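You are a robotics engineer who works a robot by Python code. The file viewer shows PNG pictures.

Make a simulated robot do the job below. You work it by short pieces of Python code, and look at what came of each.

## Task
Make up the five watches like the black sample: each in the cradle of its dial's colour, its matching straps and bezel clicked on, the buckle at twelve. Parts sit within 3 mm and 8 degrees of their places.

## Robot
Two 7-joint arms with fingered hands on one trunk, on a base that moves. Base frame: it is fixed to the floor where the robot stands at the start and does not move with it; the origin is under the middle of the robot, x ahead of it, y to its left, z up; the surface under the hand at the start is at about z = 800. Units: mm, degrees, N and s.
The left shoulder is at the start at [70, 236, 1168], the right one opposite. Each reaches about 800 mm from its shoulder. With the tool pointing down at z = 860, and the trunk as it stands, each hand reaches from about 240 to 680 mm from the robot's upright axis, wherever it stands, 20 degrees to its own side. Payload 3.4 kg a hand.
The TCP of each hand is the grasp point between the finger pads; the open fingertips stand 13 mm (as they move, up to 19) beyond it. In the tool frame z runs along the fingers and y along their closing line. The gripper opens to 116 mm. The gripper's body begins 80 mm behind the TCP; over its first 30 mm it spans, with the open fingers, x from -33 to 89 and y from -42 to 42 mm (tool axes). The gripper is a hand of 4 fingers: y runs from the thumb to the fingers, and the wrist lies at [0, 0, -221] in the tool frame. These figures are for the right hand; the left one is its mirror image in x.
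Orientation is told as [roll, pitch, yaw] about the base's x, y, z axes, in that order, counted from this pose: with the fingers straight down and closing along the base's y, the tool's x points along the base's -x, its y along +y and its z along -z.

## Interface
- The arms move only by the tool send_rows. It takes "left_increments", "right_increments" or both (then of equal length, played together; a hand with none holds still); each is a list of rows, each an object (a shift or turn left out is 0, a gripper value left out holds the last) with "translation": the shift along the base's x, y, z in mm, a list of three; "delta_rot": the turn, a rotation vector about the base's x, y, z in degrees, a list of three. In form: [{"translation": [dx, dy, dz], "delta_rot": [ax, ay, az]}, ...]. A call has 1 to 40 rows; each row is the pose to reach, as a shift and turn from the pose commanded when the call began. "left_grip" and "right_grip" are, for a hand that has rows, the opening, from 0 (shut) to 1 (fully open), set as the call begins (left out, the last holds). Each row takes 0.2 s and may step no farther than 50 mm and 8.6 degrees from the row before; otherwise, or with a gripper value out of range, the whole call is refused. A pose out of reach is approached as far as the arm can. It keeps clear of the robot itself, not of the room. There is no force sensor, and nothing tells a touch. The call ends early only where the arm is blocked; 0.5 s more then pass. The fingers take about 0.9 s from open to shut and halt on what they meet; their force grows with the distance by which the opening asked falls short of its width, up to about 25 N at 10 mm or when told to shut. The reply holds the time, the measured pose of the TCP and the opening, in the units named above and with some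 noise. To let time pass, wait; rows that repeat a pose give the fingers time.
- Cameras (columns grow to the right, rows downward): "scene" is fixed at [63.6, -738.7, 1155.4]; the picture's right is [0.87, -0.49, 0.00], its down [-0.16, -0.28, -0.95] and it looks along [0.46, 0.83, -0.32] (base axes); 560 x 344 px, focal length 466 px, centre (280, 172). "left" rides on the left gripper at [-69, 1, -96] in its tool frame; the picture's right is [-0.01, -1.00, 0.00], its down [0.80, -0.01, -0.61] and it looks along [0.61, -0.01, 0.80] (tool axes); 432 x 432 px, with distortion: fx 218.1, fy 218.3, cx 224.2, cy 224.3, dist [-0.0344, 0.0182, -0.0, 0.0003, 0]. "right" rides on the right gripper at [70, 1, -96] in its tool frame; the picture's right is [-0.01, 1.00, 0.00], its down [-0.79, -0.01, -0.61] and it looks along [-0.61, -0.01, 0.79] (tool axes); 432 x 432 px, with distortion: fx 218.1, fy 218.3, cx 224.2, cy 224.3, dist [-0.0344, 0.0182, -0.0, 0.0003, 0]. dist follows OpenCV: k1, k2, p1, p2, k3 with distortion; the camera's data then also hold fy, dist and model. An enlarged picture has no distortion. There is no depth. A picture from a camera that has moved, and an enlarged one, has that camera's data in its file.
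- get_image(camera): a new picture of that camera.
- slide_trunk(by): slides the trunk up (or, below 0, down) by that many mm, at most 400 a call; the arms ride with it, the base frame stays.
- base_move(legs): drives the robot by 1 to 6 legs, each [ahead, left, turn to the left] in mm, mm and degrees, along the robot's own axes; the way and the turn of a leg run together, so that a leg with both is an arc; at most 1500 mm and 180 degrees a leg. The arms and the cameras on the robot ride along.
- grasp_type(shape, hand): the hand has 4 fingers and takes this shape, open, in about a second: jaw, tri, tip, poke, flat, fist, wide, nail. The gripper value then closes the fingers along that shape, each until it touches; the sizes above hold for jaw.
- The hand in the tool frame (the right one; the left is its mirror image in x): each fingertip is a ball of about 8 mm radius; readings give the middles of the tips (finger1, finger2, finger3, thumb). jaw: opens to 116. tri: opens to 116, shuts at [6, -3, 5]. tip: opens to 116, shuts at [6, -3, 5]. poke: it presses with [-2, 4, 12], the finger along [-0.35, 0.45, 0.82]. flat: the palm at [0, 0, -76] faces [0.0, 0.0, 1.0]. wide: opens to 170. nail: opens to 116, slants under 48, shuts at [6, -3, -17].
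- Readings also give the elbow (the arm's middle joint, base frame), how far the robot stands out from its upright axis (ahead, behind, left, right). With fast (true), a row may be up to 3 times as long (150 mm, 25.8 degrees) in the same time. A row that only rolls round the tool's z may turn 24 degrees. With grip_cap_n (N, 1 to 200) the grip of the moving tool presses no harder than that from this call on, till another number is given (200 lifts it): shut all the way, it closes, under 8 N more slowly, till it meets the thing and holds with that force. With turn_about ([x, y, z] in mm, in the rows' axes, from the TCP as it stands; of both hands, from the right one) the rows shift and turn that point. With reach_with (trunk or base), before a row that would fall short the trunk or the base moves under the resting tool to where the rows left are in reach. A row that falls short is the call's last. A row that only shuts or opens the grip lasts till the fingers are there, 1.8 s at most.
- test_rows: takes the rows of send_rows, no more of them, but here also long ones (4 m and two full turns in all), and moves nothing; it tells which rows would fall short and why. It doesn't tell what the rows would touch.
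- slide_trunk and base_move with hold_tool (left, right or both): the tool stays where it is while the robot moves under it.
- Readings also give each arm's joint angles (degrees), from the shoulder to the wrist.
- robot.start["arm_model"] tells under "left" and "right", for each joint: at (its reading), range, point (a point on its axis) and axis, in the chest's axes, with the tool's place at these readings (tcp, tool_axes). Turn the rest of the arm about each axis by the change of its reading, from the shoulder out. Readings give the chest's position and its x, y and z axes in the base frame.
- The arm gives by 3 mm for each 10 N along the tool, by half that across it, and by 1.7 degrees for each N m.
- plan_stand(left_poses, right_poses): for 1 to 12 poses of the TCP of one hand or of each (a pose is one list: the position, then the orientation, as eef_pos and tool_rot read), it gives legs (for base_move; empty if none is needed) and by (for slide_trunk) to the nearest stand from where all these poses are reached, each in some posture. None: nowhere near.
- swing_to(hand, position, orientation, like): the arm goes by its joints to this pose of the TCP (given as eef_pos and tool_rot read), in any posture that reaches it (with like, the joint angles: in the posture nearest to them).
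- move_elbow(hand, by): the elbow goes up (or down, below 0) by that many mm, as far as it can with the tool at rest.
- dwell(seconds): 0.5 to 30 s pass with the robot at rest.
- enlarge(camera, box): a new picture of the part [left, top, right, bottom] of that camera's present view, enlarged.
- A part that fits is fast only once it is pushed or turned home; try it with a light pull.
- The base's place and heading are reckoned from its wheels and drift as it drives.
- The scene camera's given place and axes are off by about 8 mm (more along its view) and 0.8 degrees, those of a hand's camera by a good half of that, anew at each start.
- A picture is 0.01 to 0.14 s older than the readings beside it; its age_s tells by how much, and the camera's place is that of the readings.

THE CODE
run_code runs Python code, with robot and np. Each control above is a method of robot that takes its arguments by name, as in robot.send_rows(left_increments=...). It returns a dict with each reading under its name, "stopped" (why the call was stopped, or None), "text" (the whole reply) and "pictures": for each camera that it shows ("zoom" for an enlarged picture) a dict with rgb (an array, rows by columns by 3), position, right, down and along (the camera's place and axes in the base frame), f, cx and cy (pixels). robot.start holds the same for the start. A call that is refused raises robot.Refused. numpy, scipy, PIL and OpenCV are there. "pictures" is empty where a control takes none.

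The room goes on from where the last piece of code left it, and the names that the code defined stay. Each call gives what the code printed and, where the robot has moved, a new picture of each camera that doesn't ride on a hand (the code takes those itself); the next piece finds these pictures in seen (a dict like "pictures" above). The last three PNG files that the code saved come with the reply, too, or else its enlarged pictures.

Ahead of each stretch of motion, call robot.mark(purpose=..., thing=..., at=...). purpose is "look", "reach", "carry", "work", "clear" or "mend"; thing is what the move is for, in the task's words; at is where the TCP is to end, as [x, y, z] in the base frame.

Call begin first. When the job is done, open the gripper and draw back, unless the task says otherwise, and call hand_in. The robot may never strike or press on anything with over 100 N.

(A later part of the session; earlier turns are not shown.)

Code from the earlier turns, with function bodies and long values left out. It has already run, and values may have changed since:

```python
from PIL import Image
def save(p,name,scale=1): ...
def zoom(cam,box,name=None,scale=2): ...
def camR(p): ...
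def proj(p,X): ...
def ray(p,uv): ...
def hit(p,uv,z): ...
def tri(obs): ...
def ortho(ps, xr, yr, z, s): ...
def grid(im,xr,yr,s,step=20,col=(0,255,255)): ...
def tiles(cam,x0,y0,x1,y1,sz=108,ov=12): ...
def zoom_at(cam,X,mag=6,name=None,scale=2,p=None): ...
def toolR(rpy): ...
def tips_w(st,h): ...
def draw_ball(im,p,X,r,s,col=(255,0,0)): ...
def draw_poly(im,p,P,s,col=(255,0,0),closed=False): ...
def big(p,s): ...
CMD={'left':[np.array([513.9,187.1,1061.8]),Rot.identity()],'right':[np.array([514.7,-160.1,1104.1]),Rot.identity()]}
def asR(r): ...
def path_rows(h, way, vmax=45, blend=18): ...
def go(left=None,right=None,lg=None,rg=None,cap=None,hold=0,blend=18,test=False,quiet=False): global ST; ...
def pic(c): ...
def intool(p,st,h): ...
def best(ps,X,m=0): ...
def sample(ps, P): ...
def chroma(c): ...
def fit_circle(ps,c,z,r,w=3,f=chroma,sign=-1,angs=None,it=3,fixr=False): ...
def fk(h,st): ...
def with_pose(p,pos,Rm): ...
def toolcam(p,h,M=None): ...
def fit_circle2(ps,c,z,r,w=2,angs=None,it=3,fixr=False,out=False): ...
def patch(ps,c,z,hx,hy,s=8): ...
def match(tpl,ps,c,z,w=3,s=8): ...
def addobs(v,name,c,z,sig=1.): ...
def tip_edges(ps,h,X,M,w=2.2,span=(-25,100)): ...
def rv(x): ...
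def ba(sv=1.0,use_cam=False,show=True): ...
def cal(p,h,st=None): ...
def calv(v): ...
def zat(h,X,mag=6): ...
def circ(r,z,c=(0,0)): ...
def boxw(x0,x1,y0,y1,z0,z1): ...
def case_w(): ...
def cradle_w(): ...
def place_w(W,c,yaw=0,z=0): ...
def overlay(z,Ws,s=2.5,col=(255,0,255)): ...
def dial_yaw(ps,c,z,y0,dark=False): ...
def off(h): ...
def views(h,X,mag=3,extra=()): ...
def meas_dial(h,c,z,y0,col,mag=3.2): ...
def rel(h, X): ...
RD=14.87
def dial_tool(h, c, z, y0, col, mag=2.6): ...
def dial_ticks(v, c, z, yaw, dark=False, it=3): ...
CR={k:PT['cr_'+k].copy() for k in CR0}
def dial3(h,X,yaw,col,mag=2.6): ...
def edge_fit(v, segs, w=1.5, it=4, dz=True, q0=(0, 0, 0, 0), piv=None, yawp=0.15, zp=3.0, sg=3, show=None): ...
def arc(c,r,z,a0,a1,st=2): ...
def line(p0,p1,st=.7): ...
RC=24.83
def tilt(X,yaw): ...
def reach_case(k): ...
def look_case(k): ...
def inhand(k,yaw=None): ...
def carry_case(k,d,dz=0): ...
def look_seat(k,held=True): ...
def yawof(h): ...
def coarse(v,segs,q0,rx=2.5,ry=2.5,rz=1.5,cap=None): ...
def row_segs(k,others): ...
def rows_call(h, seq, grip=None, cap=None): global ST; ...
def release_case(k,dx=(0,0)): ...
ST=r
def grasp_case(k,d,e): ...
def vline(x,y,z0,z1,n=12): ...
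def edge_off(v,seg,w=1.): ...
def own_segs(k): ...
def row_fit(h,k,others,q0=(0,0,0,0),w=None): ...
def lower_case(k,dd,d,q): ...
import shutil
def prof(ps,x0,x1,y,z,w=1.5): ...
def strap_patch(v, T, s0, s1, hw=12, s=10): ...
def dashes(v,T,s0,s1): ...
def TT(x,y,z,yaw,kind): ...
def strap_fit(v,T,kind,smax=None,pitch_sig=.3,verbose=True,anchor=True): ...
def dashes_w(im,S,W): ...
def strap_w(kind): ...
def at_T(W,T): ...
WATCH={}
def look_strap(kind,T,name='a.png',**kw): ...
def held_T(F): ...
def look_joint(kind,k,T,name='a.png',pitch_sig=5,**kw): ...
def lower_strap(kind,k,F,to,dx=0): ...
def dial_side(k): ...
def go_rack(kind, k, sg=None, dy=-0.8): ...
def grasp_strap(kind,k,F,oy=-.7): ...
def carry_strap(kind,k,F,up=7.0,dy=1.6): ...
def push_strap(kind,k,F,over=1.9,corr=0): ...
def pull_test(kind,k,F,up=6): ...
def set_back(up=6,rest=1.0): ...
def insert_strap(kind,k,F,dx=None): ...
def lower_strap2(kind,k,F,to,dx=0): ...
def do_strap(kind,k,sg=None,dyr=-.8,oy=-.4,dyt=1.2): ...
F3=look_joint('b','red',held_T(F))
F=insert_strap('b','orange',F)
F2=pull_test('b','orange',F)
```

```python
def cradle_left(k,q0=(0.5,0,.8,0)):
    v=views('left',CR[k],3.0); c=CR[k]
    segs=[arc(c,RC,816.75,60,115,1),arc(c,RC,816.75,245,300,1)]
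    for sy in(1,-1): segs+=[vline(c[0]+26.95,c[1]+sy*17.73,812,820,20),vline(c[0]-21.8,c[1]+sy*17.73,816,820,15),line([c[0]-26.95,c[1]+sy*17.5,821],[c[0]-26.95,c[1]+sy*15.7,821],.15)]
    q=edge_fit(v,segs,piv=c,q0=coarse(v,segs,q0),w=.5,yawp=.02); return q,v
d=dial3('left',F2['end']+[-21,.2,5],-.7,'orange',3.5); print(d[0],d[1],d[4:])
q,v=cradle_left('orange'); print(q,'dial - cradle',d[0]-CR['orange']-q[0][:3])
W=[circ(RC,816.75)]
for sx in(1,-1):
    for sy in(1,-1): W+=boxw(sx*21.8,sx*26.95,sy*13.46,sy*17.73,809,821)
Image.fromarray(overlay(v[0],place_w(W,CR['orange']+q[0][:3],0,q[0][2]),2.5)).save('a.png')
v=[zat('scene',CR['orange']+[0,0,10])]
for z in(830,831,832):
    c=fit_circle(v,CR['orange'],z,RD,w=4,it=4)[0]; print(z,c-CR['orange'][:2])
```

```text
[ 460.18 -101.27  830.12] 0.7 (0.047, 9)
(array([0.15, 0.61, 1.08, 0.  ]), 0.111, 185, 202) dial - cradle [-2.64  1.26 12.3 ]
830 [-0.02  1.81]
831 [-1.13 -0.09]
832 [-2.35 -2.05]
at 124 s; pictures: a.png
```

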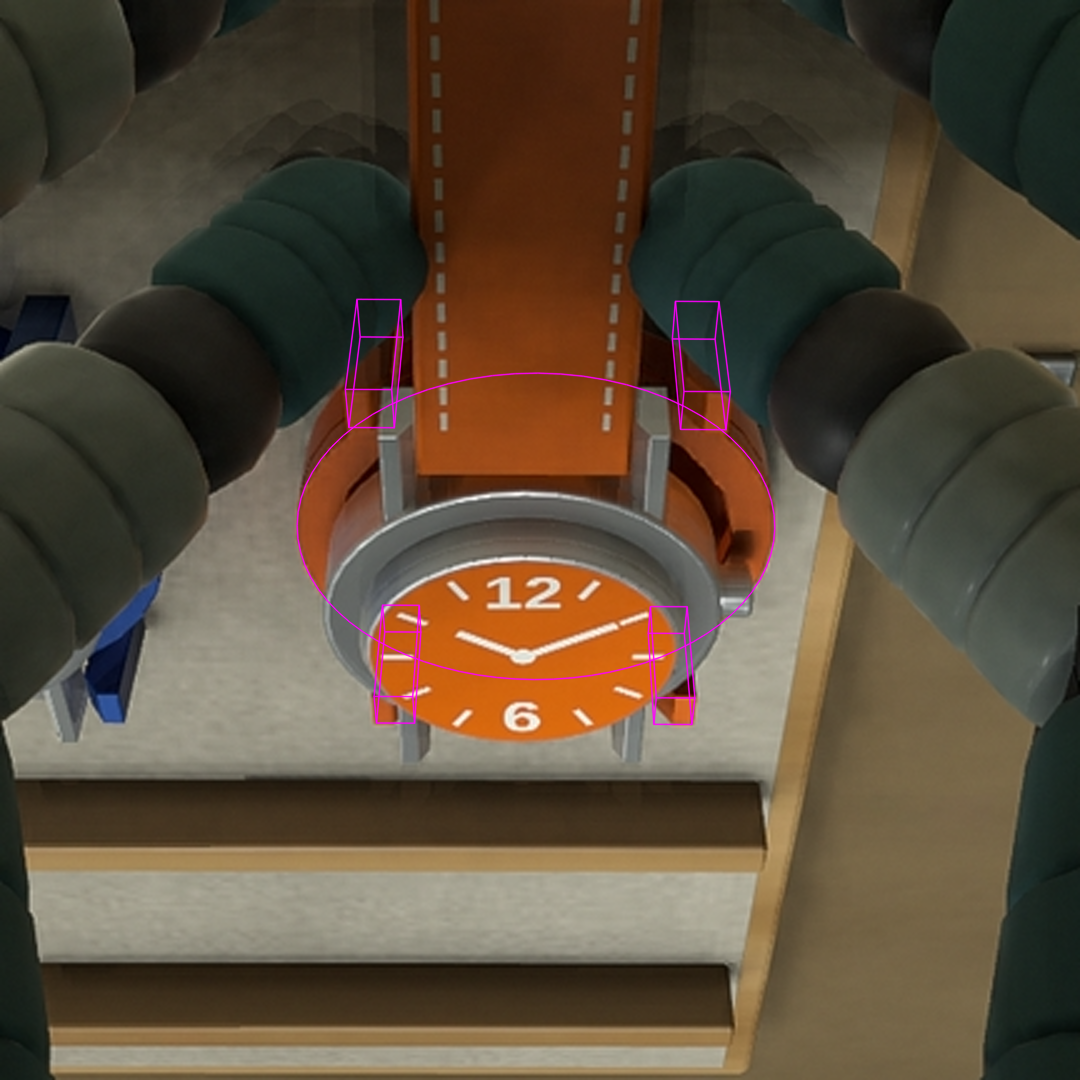

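```python
def seat_scene(k):
    v=[zat('scene',CR[k]+[0,0,10])]; c=fit_circle(v,CR[k],827.65,RD,w=4,it=4)[0]; t=dial_ticks(v,c,827.65,0,k=='yellow'); print(k,'scene offset',t[0]-CR[k][:2],'r',t[1],'yaw',t[2]); return t
p=CMD['left'][0]
rows_call('left',[(p+[.2,-.6,-.8],None),(p+[.2,-.6,-3],None),(p+[.2,-.4,-5],None)])
F3=look_joint('b','orange',held_T(F)); seat_scene('orange'); save(zat('scene',CR['orange']+[20,0,8]),'b.png',2.5)
```

```text
left t 124.7 cmd [ 529.19 -102.64  823.96] got [530.6, -102.8, 825.5] [0.0, 0.2, -0.2] w 18.8 [[-19.6, 17.4, 4.2], [19.8, 16.7, 4.2], [19.0, -15.9, 5.1], [-17.6, -17.3, 3.8]]
strap end [ 485.34 -102.48  823.54] yaw -0.44 rise -0.03 roll 0.12 n 30 first 0 err 0.007
grip point - tcp [-0.62 -0.03 -1.98]
dial [ 464.67 -102.56  828.91] yaw 0.12 (0.018, 9) | end error [-0.51  0.04 -0.07] yaw error -0.56
orange scene offset [0.34 0.38] r 12.308 yaw -0.02
at 125 s; pictures: scene, a.png, b.png
```

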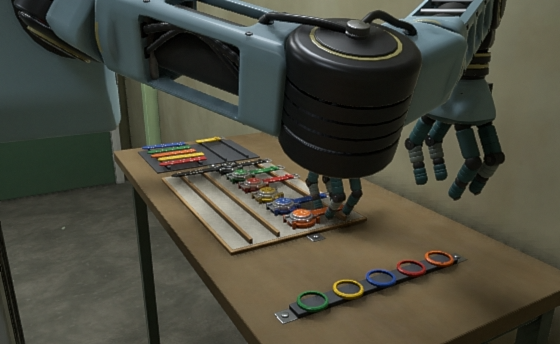

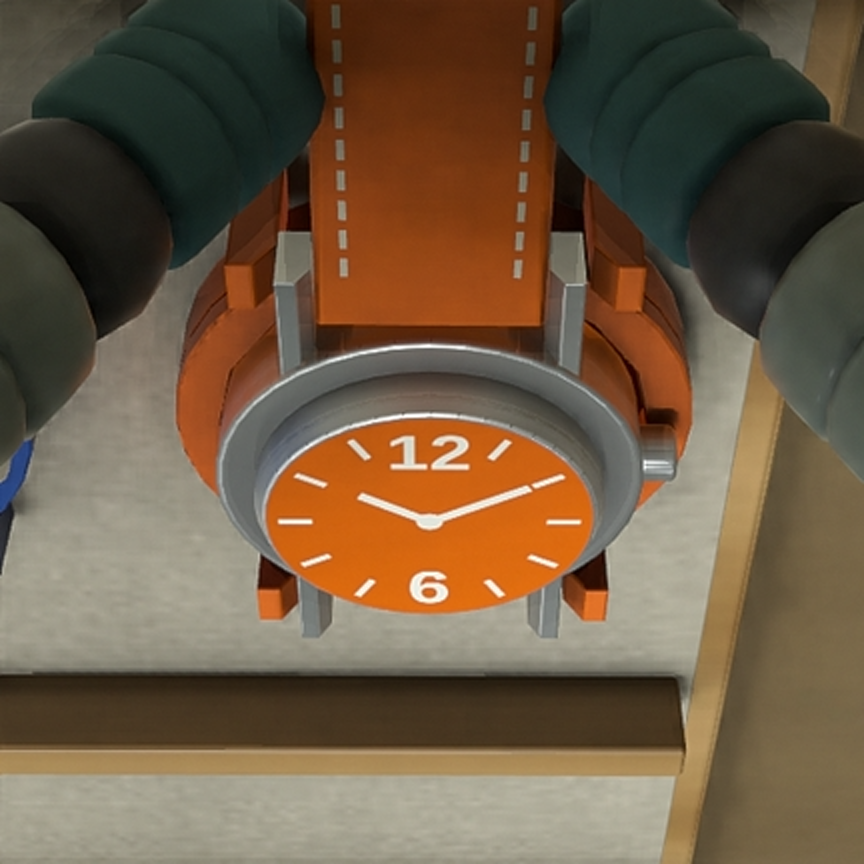

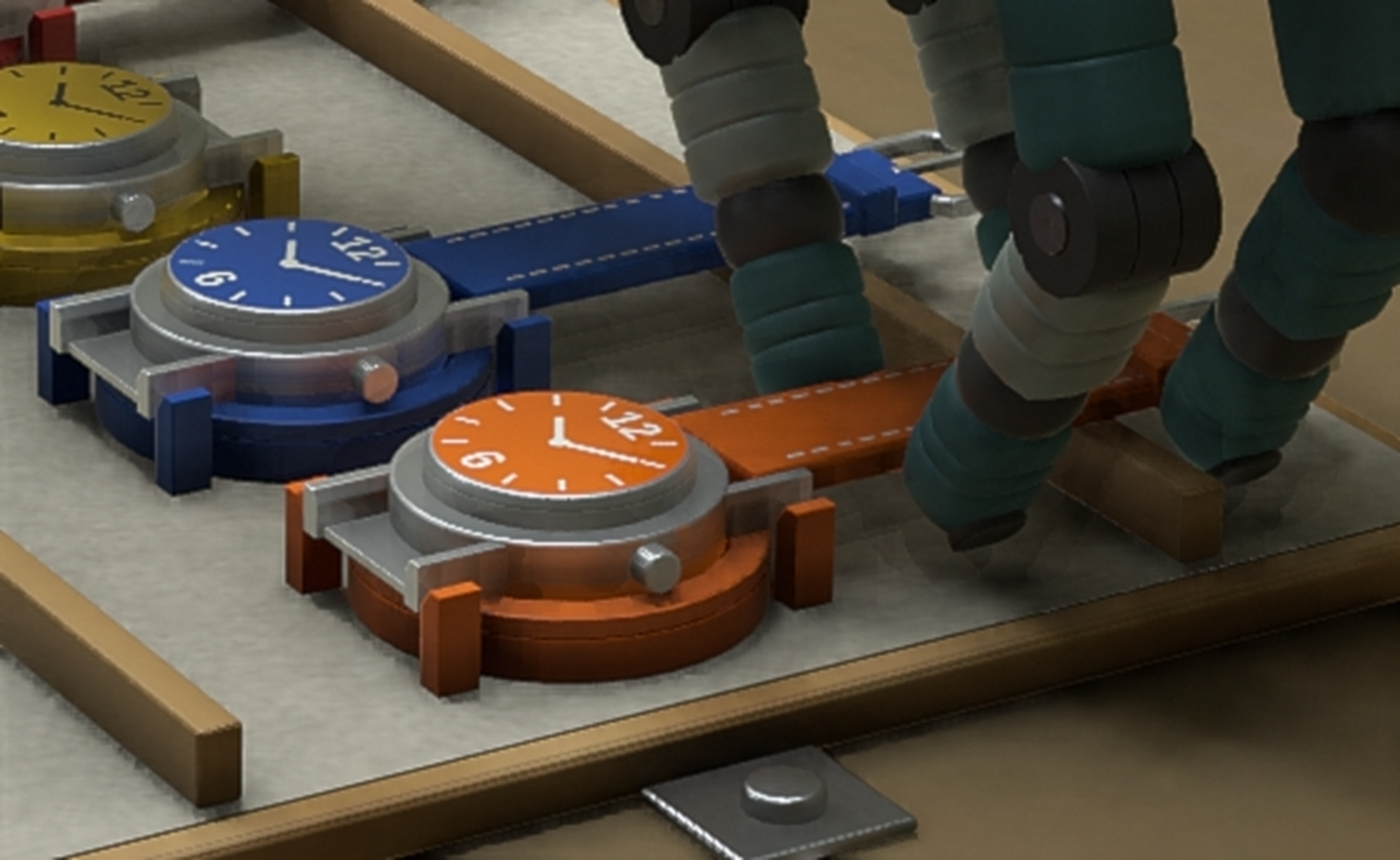

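```python
def pull_test(kind,k,F,up=4.8):
    z0=dial_side(k); p=CMD['left'][0]
    rows_call('left',[(p+[0,-.3,up*.5],None),(p+[0,-.6,up],None)])
    z1=dial_side(k); x0=350 if kind=='b' else 150
    Image.fromarray(np.vstack([big(z,2.5)[230:600,x0:x0+900] for z in(z0,z1)])).save('b.png')
    return look_joint(kind,k,held_T(F))
def set_back(up=4.8,rest=1.0):
    p=CMD['left'][0]; rows_call('left',[(p+[0,.3,-(up-rest)*.55],None),(p+[0,.6,-(up-rest)],None)])
F=do_strap('b','yellow',dyr=0,oy=0)
F=insert_strap('b','yellow',F)
F2=pull_test('b','yellow',F)
```

```text
left t 126.2 cmd [ 529.19 -102.64  837.96] got [530.5, -103.2, 837.8] [-0.1, 0.1, -0.1] w 23.7 [[-19.4, 20.1, 5.6], [18.3, 20.4, 4.0], [18.6, -19.7, 4.7], [-17.9, -19.7, 4.9]]
left t 130.8 cmd [521.72 490.45 833.5 ] got [521.2, 490.6, 832.3] [-0.2, 0.3, 4.5] w 23.7 [[-19.4, 20.1, 5.6], [18.3, 20.4, 4.0], [18.6, -19.7, 4.7], [-17.9, -19.7, 4.9]]
strap end [477.45 485.55 816.07] yaw 4.91 rise 0.04 roll 0.15 n 30 first 0 err 0.013
grip point - tcp [  0.74  -1.23 -16.19]
left t 132.0 cmd [522.45 489.22 819.61] got [522.6, 487.3, 818.9] [-0.2, 0.2, 4.9] w 23.8 [[-19.4, 20.1, 5.6], [18.3, 20.4, 4.0], [18.6, -19.7, 4.7], [-17.9, -19.7, 4.9]]
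strap end [477.43 485.43 816.01] yaw 4.97 rise 0.19 roll 0.08 n 30 first 0 err 0.008
grip point - tcp [-0.69  2.   -2.74]
left t 132.9 cmd [522.45 490.22 819.61] got [523.4, 489.9, 820.0] [-0.2, 0.2, 4.8] w 20.6 [[-19.1, 17.1, 3.4], [18.9, 17.0, 3.8], [18.5, -16.0, 4.3], [-18.5, -18.2, 4.4]]
strap end [478.66 487.16 817.5 ] yaw 3.56 rise 0.39 roll -0.20 n 30 first 0 err 0.009
grip point - tcp [-0.18  0.03 -2.19]
15 every row is in reach
left fingertips at the last pose, as now bent (base frame): [[548.0, 42.0, 828.0], [510.0, 42.0, 828.0], [510.0, 9.0, 828.0], [547.0, 7.0, 828.0]]
left t 137.1 cmd [528.83  25.45 833.16] got [529.9, 25.4, 833.7] [0.1, 0.1, 0.6] w 20.5 [[-19.6, 15.9, 3.8], [18.9, 17.0, 3.8], [18.5, -16.0, 4.3], [-17.7, -16.9, 3.7]]
strap end [485.23  26.19 830.99] yaw -0.79 rise 0.60 roll 0.68 n 30 first 0 err 0.010
grip point - tcp [-0.02  0.17 -2.24]
dial [463.38  25.56 828.41] yaw -0.6 (0.013, 9) | end error [0.67 0.85 7.88] yaw error -0.19
left t 138.3 cmd [528.05  24.75 827.28] got [528.3, 24.8, 827.5] [0.1, 0.1, 0.7] w 20.5 [[-18.1, 17.5, 4.4], [18.9, 17.0, 3.8], [18.5, -16.0, 4.3], [-17.7, -16.9, 3.7]]
strap end [483.55  25.44 824.81] yaw -0.61 rise 0.48 roll 0.52 n 30 first 0 err 0.007
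grip point - tcp [-0.1   0.16 -2.32]
dial [463.37  25.15 828.28] yaw 0.05 (0.019, 9) | end error [-0.99  0.27  1.83] yaw error -0.66
left t 139.2 cmd [528.46  24.59 823.55] got [529.5, 23.1, 823.9] [0.1, 0.0, 0.7] w 20.4 [[-19.6, 15.9, 3.8], [18.9, 17.0, 3.8], [19.3, -15.4, 4.2], [-17.7, -16.9, 3.7]]
strap end [484.97  24.03 822.49] yaw -0.79 rise -0.07 roll 0.04 n 30 first 0 err 0.006
grip point - tcp [ 0.12  0.32 -1.47]
dial [464.3   23.96 827.84] yaw 0.08 (0.021, 9) | end error [-0.5   0.04 -0.05] yaw error -0.87
left t 140.1 cmd [528.46  23.99 828.35] got [528.3, 24.2, 826.6] [0.1, 0.1, 0.6] w 20.0 [[-18.8, 17.3, 4.0], [18.9, 17.0, 3.8], [19.3, -15.4, 4.2], [-17.7, -16.9, 3.7]]
strap end [483.59  25.37 823.63] yaw -1.11 rise 0.86 roll 0.10 n 30 first 0 err 0.007
grip point - tcp [-0.07  0.31 -2.3 ]
dial [462.25  25.42 828.25] yaw -0.12 (0.04, 9) | end error [0.18 0.   0.69] yaw error -0.99
at 140 s; pictures: scene, c.png, b.png, a.png
```

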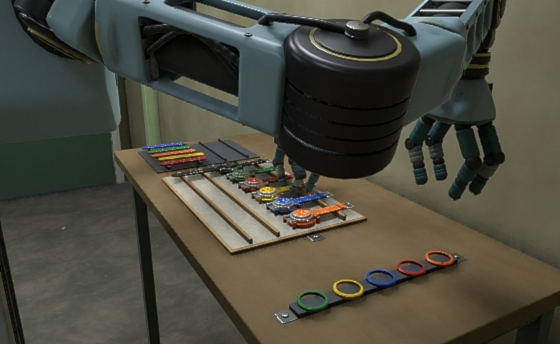

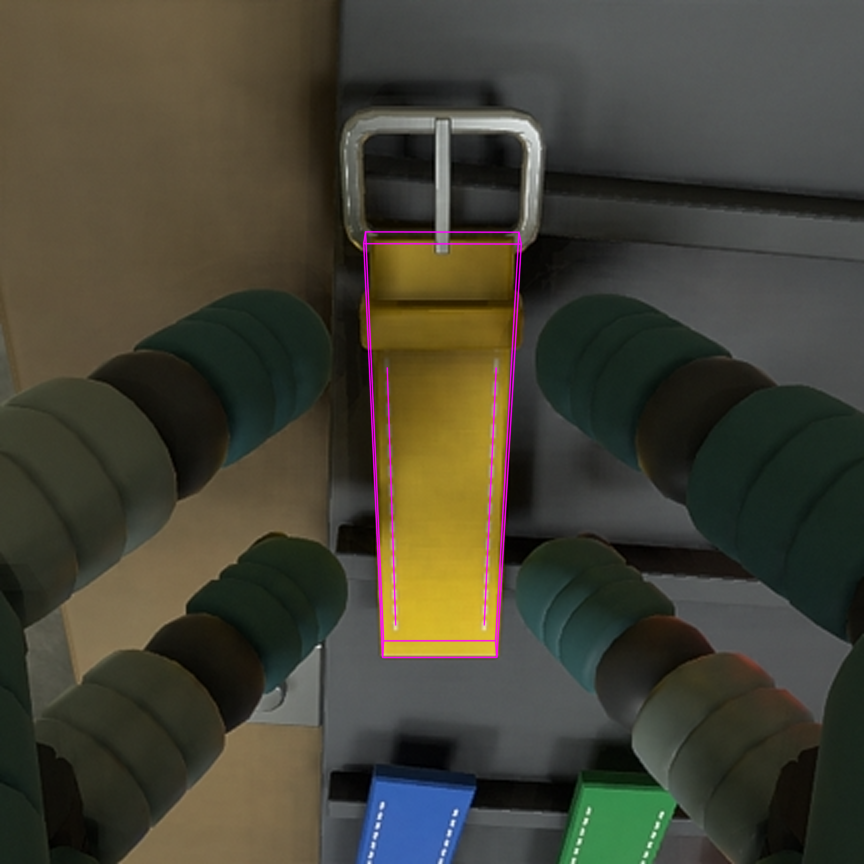

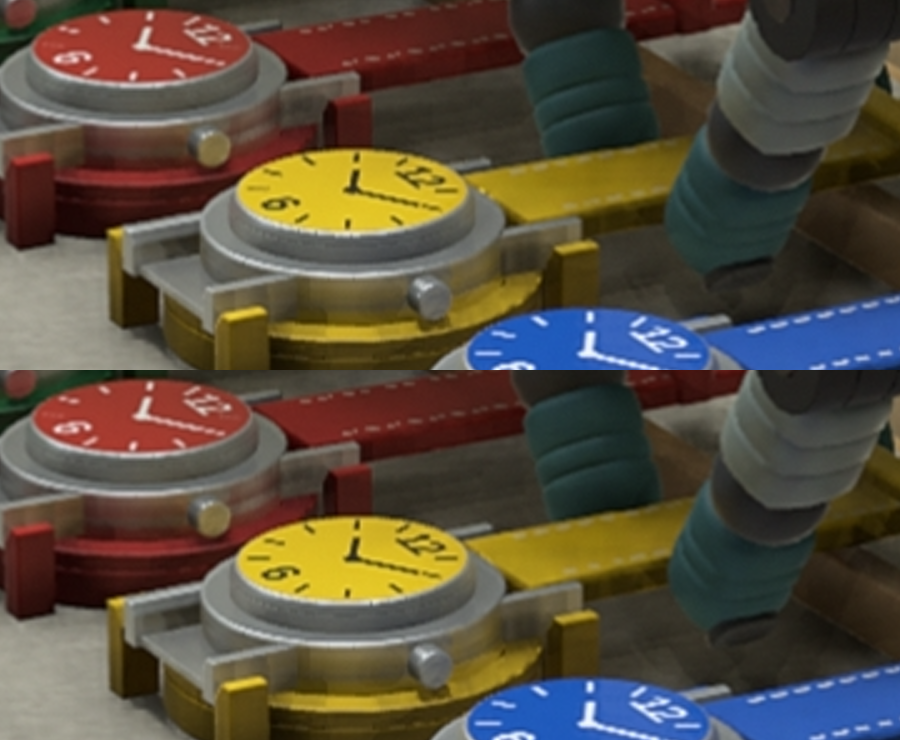

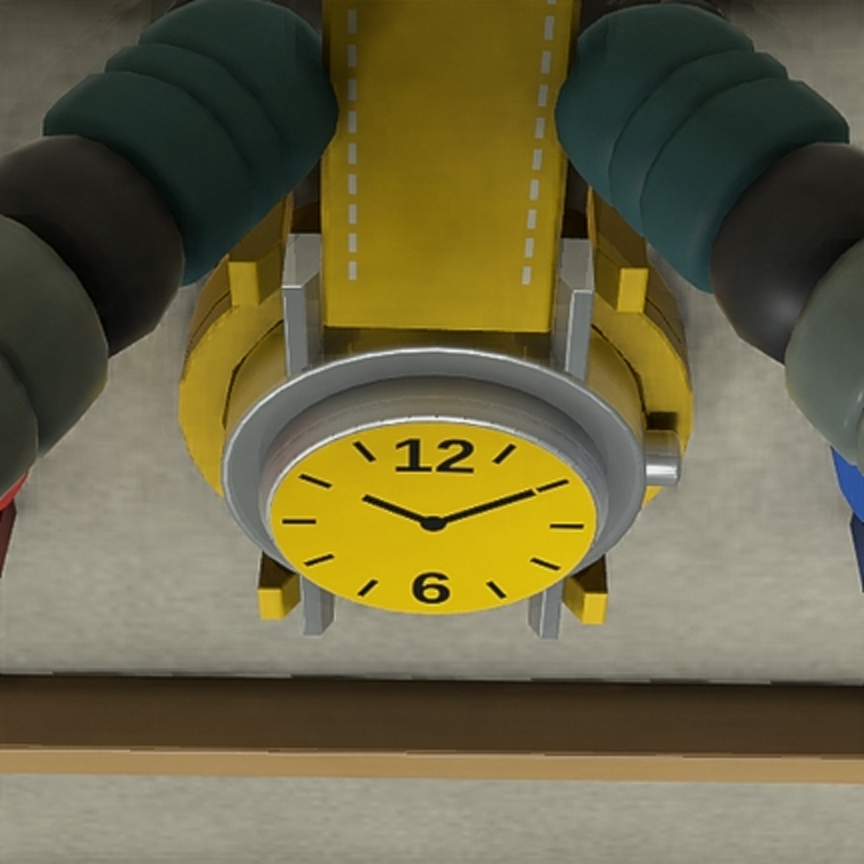

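```python
set_back(); F3=look_joint('b','yellow',held_T(F))
assert abs(F3['e'][2])<.6
p=CMD['left'][0]
for y in(-103,-39,25):
    r=robot.test_rows(left_increments=[{'translation':(np.array([396,y,z])-p).tolist()} for z in(860,822)]); print(y,r['text'][:200])
F=go_rack('t','red',47.5,dy=-1.0); shutil.copy('a.png','c.png')
for k in CR: WATCH[k]=seat_scene(k)
save(zat('scene',CR['yellow']+[20,0,8],4),'b.png',2.5)
```

```text
left t 140.8 cmd [528.46  24.59 824.55] got [528.7, 25.4, 825.0] [0.1, 0.0, 0.7] w 19.8 [[-18.8, 17.3, 4.0], [18.9, 17.0, 3.8], [19.3, -15.4, 4.2], [-17.7, -16.9, 3.7]]
strap end [484.09  26.4  823.17] yaw -0.87 rise -0.22 roll 0.10 n 30 first 0 err 0.007
grip point - tcp [ 0.03  0.32 -2.  ]
dial [463.6   26.35 828.69] yaw 0.01 (0.029, 9) | end error [-0.68  0.04 -0.22] yaw error -0.88
-103 every row is in reach
left fingertips at the last pose, as now bent (base frame): [[415.0, -86.0, 817.0], [377.0, -87.0, 817.0], [377.0, -119.0, 817.0], [414.0, -120.0, 817.0]]
-39 every row is in reach
left fingertips at the last pose, as now bent (base frame): [[415.0, -22.0, 817.0], [377.0, -23.0, 817.0], [377.0, -55.0, 817.0], [414.0, -56.0, 817.0]]
25 every row is in reach
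left fingertips at the last pose, as now bent (base frame): [[415.0, 42.0, 817.0], [377.0, 41.0, 817.0], [377.0, 9.0, 817.0], [414.0, 8.0, 817.0]]
left t 142.3 cmd [528.46  24.59 838.55] got [528.6, 23.6, 838.1] [0.1, 0.0, 0.7] w 24.8 [[-19.2, 20.5, 3.5], [19.1, 19.7, 3.5], [19.6, -19.7, 3.8], [-18.8, -19.9, 4.3]]
left t 145.6 cmd [397.13 328.26 833.5 ] got [397.6, 327.8, 832.6] [0.0, 0.0, 0.1] w 24.9 [[-19.2, 20.5, 3.5], [19.1, 19.7, 3.5], [19.6, -19.7, 3.8], [-18.8, -19.9, 4.3]]
strap end [446.29 328.17 816.38] yaw 0.00 rise 0.03 roll -0.11 n 56 first 0 err 0.007
grip point - tcp [  1.19   0.37 -16.2 ]
green scene offset [1.08 0.18] r 12.309 yaw 1.06
red scene offset [1.02 0.13] r 12.341 yaw -1.12
yellow scene offset [0.5  0.61] r 12.361 yaw -0.28
blue scene offset [-0.21 -0.1 ] r 12.289 yaw -0.3
orange scene offset [0.48 0.31] r 12.314 yaw 0.2
at 146 s; pictures: scene, a.png, c.png, b.png
```

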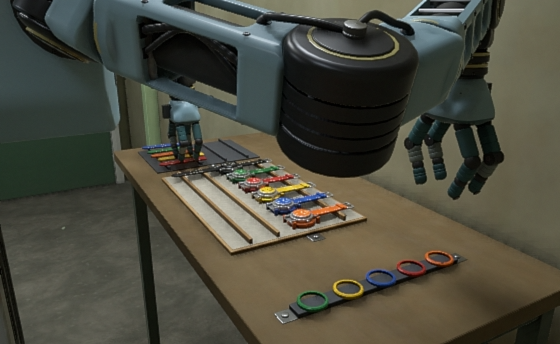

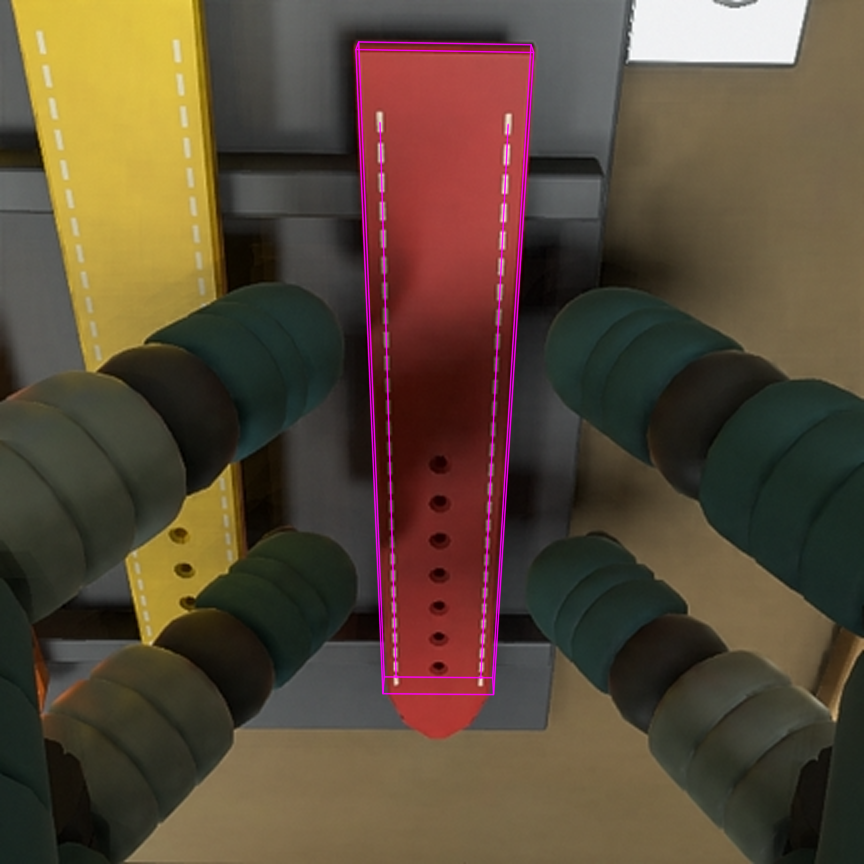

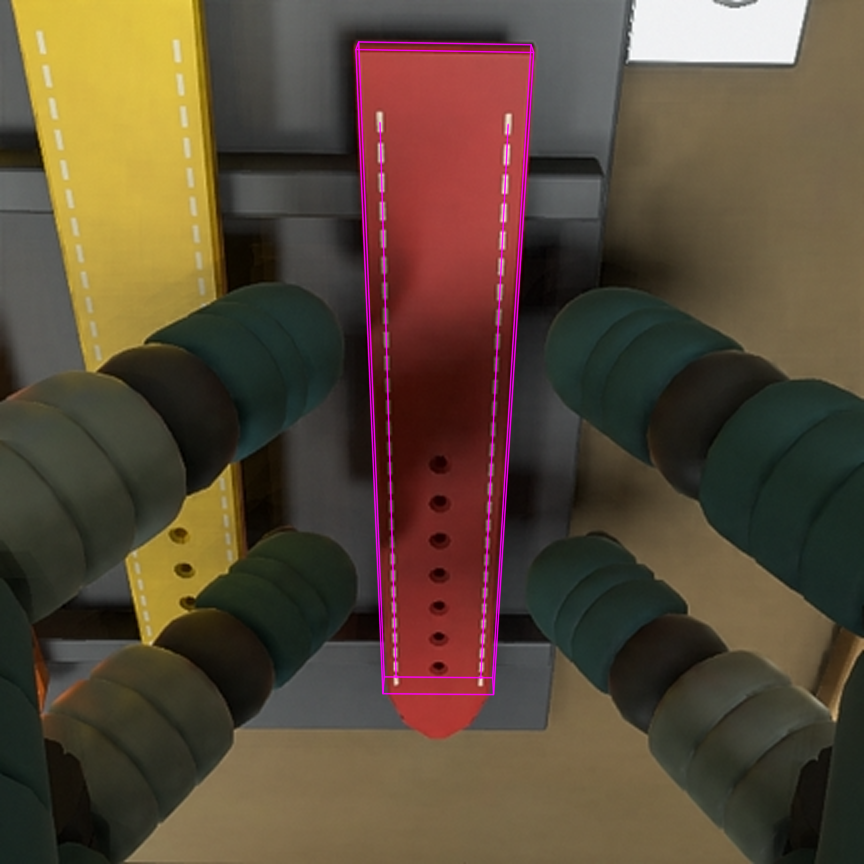

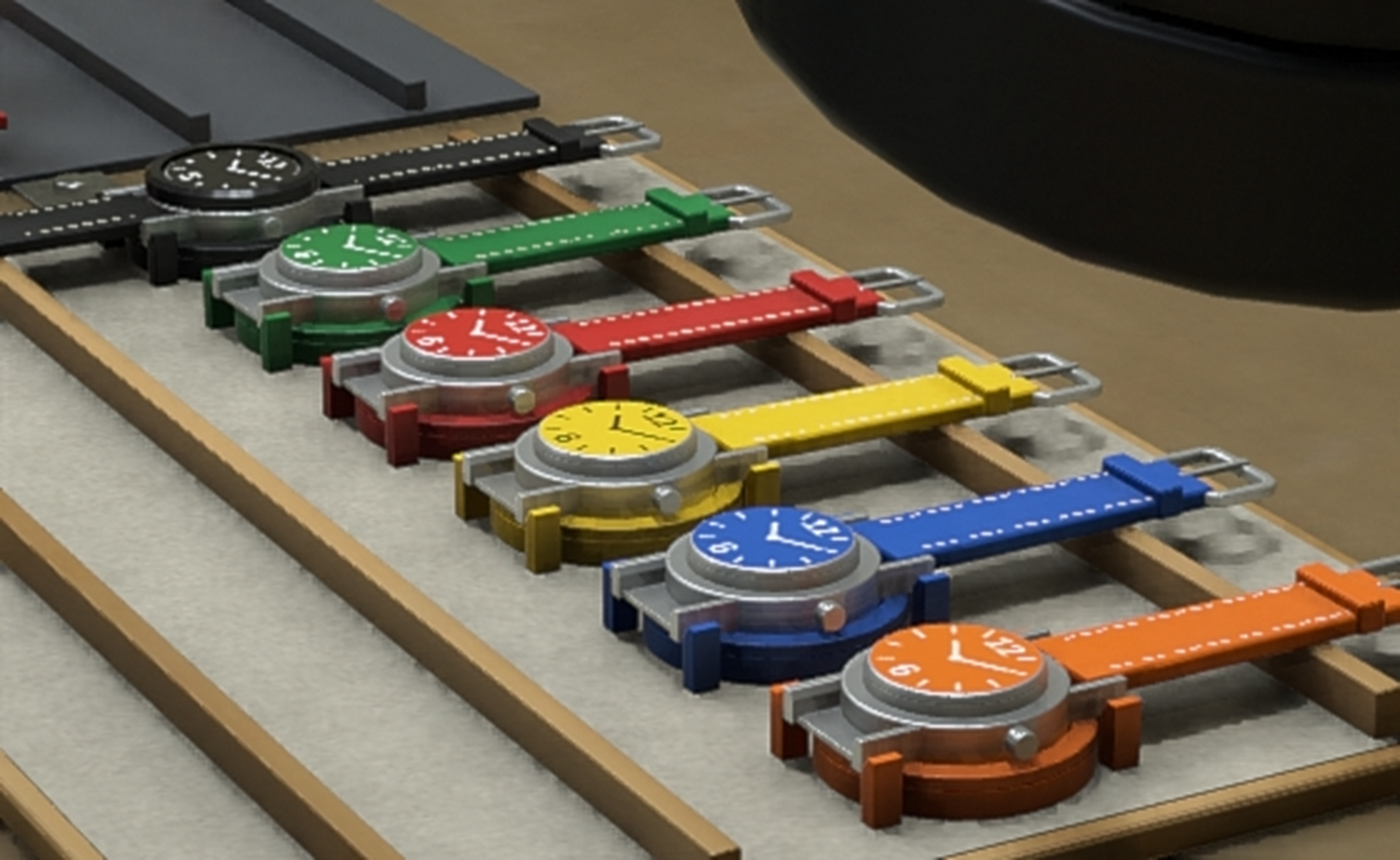

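```python
F=grasp_strap('t','red',F,oy=-1.0); shutil.copy('a.png','c.png')
F=carry_strap('t','red',F,up=7.8,dy=1.0); save(zat('scene',CR['red']+[-35,0,8]),'b.png',2.5)
```

```text
left t 146.7 cmd [398.32 327.63 819.6 ] got [397.7, 326.8, 818.6] [-0.1, 0.0, -0.4] w 24.9 [[-19.2, 20.5, 3.5], [19.1, 19.7, 3.5], [19.6, -19.7, 3.8], [-18.8, -19.9, 4.3]]
strap end [445.58 327.65 816.32] yaw -0.11 rise -0.10 roll -0.13 n 56 first 0 err 0.007
grip point - tcp [ 0.38  0.94 -2.36]
left t 147.7 cmd [398.32 328.1  819.6 ] got [397.7, 326.9, 818.6] [-0.1, -0.1, -0.4] w 18.7 [[-18.4, 15.3, 4.4], [18.7, 14.8, 3.9], [18.4, -15.1, 4.7], [-18.0, -15.9, 4.4]]
strap end [445.51 326.47 817.49] yaw -0.06 rise -0.04 roll -0.89 n 56 first 0 err 0.007
grip point - tcp [ 0.31 -0.38 -1.14]
10 every row is in reach
left fingertips at the last pose, as now bent (base frame): [[413.0, 106.0, 827.0], [375.0, 106.0, 827.0], [374.0, 75.0, 827.0], [411.0, 74.0, 827.0]]
left t 150.9 cmd [393.83  90.89 831.46] got [393.8, 91.0, 830.1] [0.1, -0.1, -1.3] w 18.3 [[-18.4, 15.3, 4.4], [18.7, 14.8, 3.9], [18.4, -15.1, 4.7], [-18.0, -15.9, 4.4]]
strap end [441.77  90.16 828.74] yaw -0.65 rise 0.12 roll -0.88 n 56 first 0 err 0.007
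grip point - tcp [ 0.48 -0.3  -1.26]
dial [463.3   88.85 827.  ] yaw -0.99 (0.059, 9) | end error [-0.38  0.94  7.04] yaw error 0.34
at 151 s; pictures: scene, c.png, a.png, b.png
```

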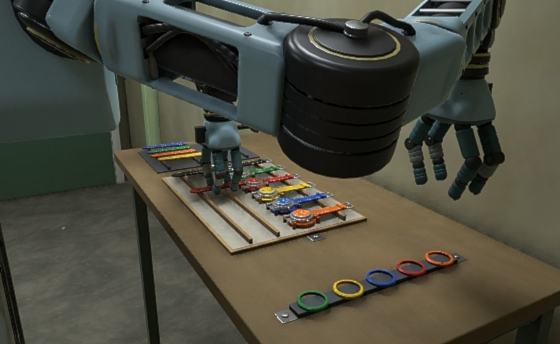

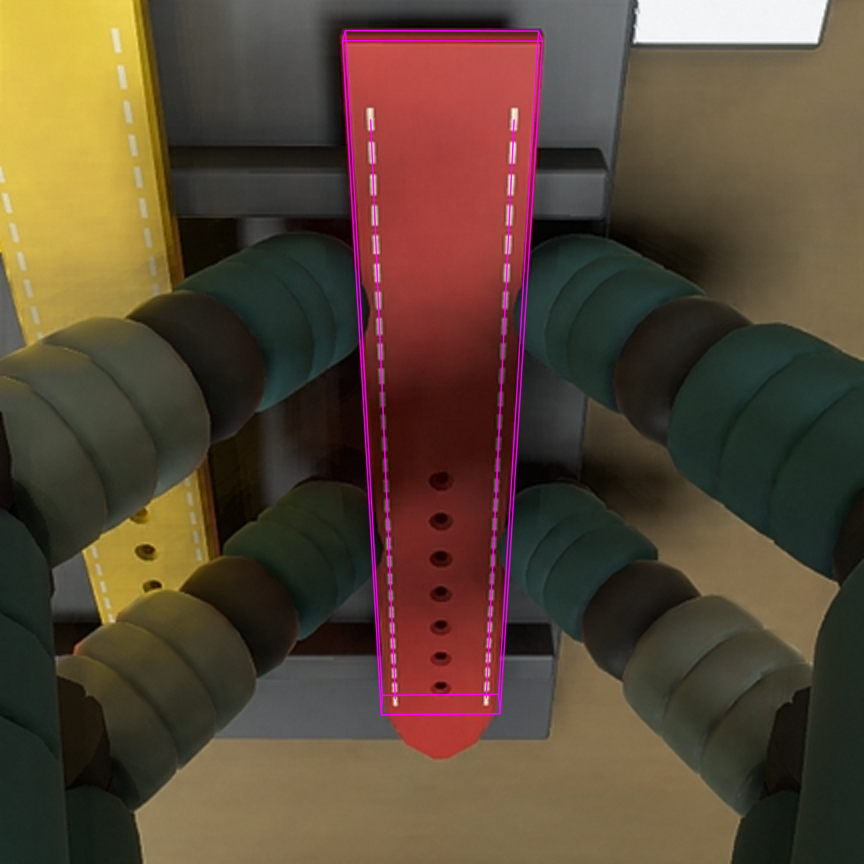

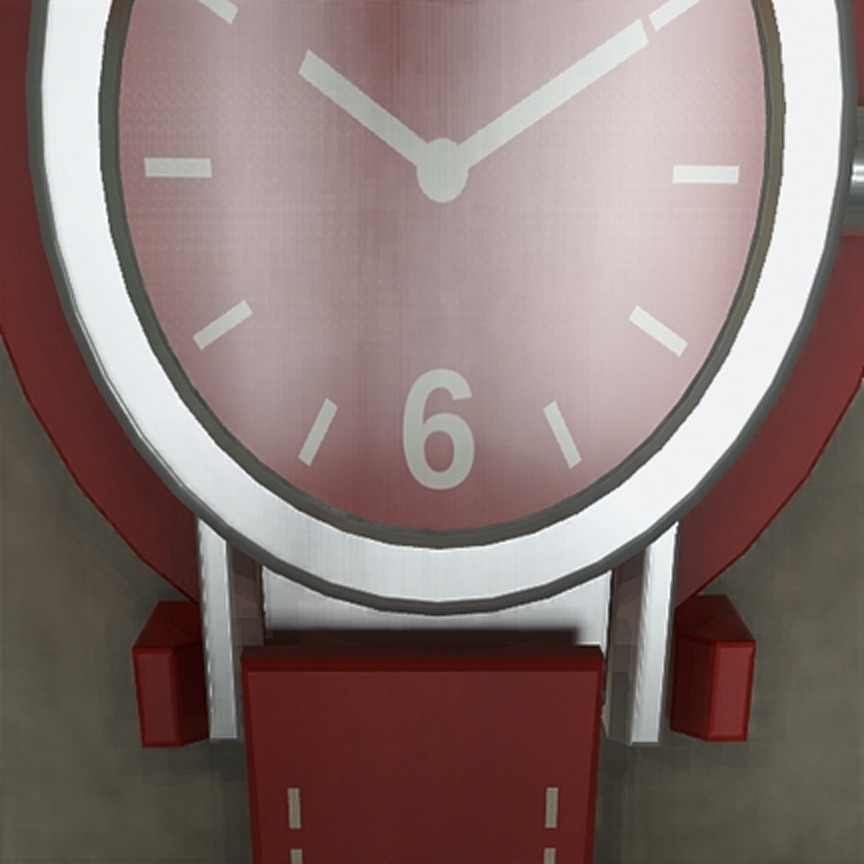

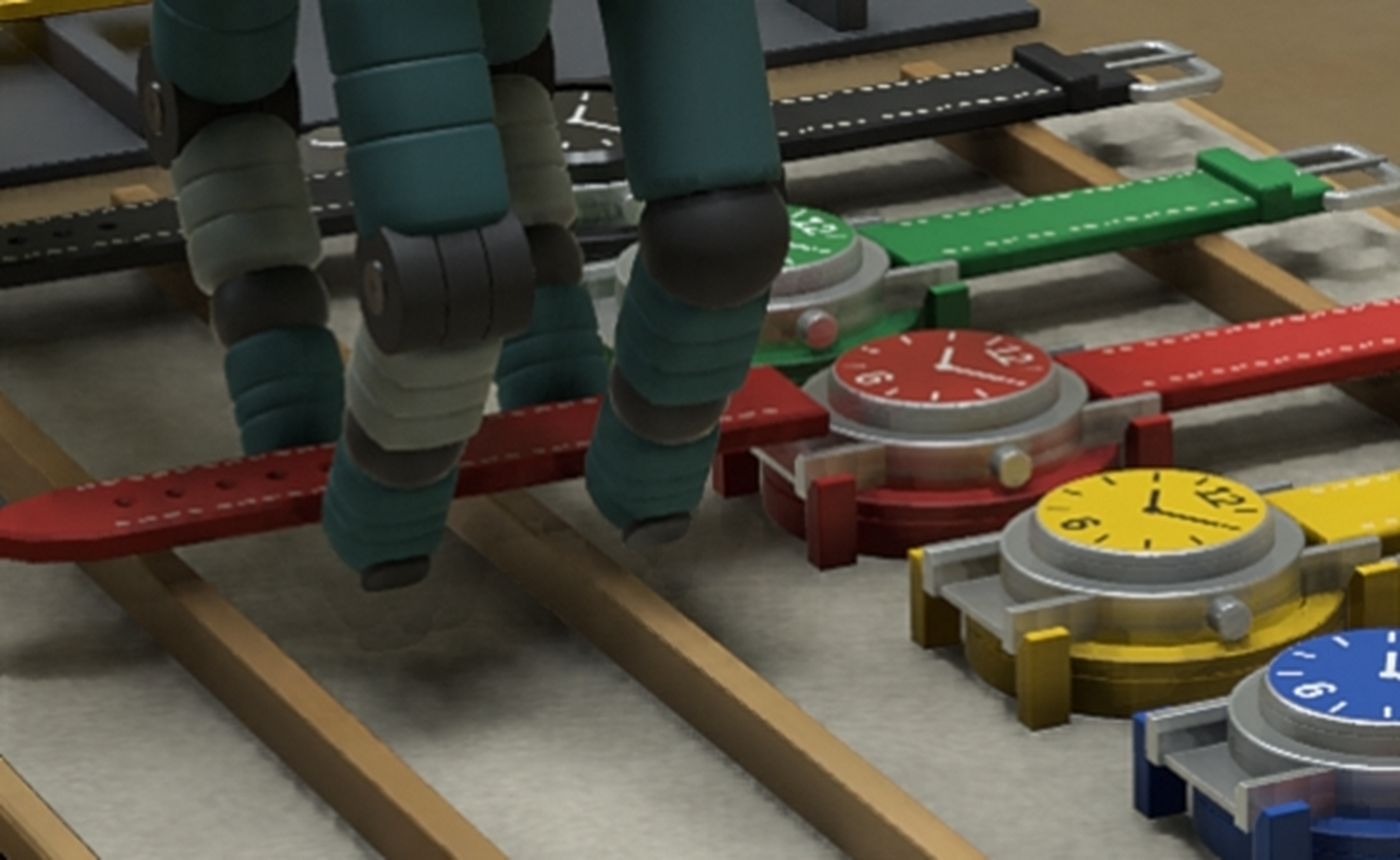

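```python
F=insert_strap('t','red',F)
F2=pull_test('t','red',F)
```

```text
left t 152.0 cmd [394.19  90.23 826.42] got [393.3, 89.4, 826.1] [0.0, 0.1, -1.9] w 18.3 [[-18.4, 15.3, 4.4], [19.5, 16.2, 3.3], [18.4, -14.8, 4.1], [-18.0, -15.9, 4.4]]
strap end [441.22  88.03 824.71] yaw -1.87 rise -0.10 roll 0.09 n 56 first 0 err 0.009
grip point - tcp [ 0.44  0.17 -1.47]
dial [462.3   87.96 827.26] yaw -0.89 (0.021, 9) | end error [ 0.09 -0.26  2.75] yaw error -0.98
left t 152.6 cmd [394.14  90.39 821.76] got [394.8, 89.4, 823.2] [0.0, -0.2, -1.8] w 18.3 [[-18.4, 15.3, 4.4], [19.5, 16.2, 3.3], [18.4, -14.8, 4.1], [-18.0, -15.9, 4.4]]
strap end [442.87  88.2  822.5 ] yaw -1.65 rise -0.11 roll -0.05 n 56 first 0 err 0.008
grip point - tcp [ 0.59  0.17 -0.79]
dial [464.    88.15 827.12] yaw -0.52 (0.027, 9) | end error [ 0.04 -0.14  0.68] yaw error -1.13
left t 153.4 cmd [394.14  89.79 826.56] got [393.7, 88.5, 824.9] [0.0, 0.0, -1.7] w 18.3 [[-18.4, 15.3, 4.4], [19.5, 16.2, 3.3], [18.4, -14.8, 4.1], [-18.0, -15.9, 4.4]]
strap end [441.65  87.35 823.05] yaw -1.69 rise 0.41 roll 0.04 n 56 first 0 err 0.007
grip point - tcp [ 0.48  0.25 -1.51]
dial [462.8   87.22 827.36] yaw -0.42 (0.041, 9) | end error [ 0.02 -0.03  0.99] yaw error -1.27
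at 153 s; pictures: scene, b.png, a.png
```

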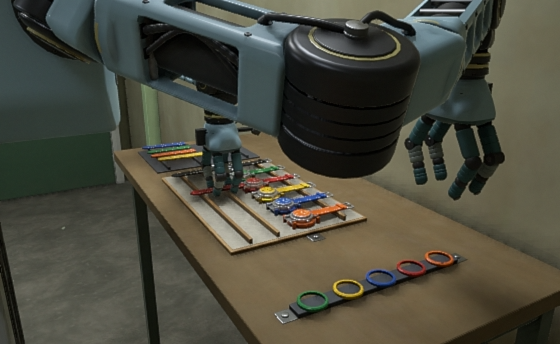

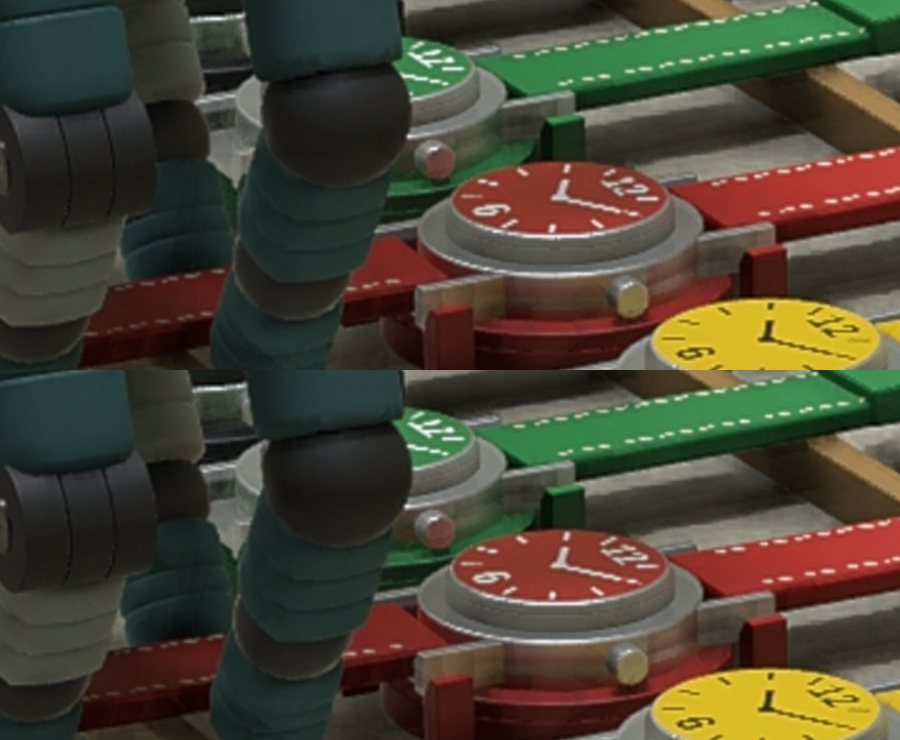

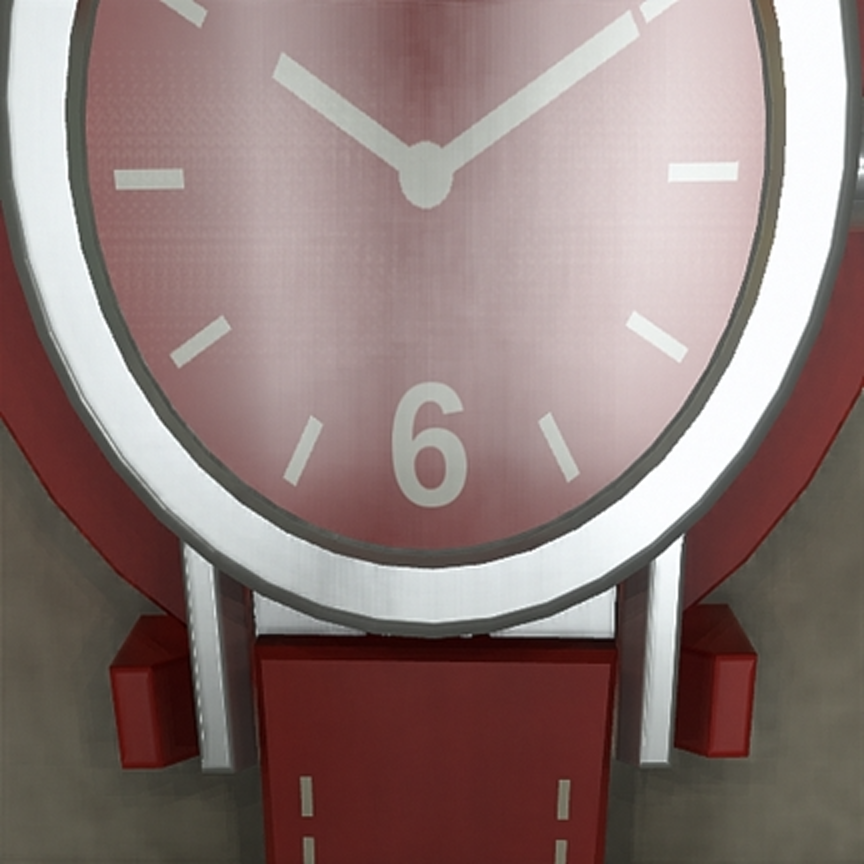

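```python
z0=dial_side('red'); p=CMD['left'][0]
rows_call('left',[(p+[0,0,2],None)])
z1=dial_side('red'); Image.fromarray(np.vstack([big(z,2.5)[230:600,150:1050] for z in(z0,z1)])).save('b.png')
F2=look_joint('t','red',held_T(F))
```

```text
left t 153.9 cmd [394.14  89.79 828.56] got [395.0, 90.1, 827.5] [0.0, 0.0, -1.7] w 18.2 [[-18.4, 15.3, 4.4], [19.5, 16.2, 3.3], [18.4, -14.8, 4.1], [-18.0, -15.9, 4.4]]
strap end [442.97  88.96 825.24] yaw -1.69 rise 0.90 roll 0.11 n 56 first 0 err 0.009
grip point - tcp [ 0.5   0.27 -1.51]
dial [464.15  88.83 829.64] yaw -0.45 (0.023, 9) | end error [-0.01 -0.04  0.9 ] yaw error -1.24
at 154 s; pictures: scene, b.png, a.png
```

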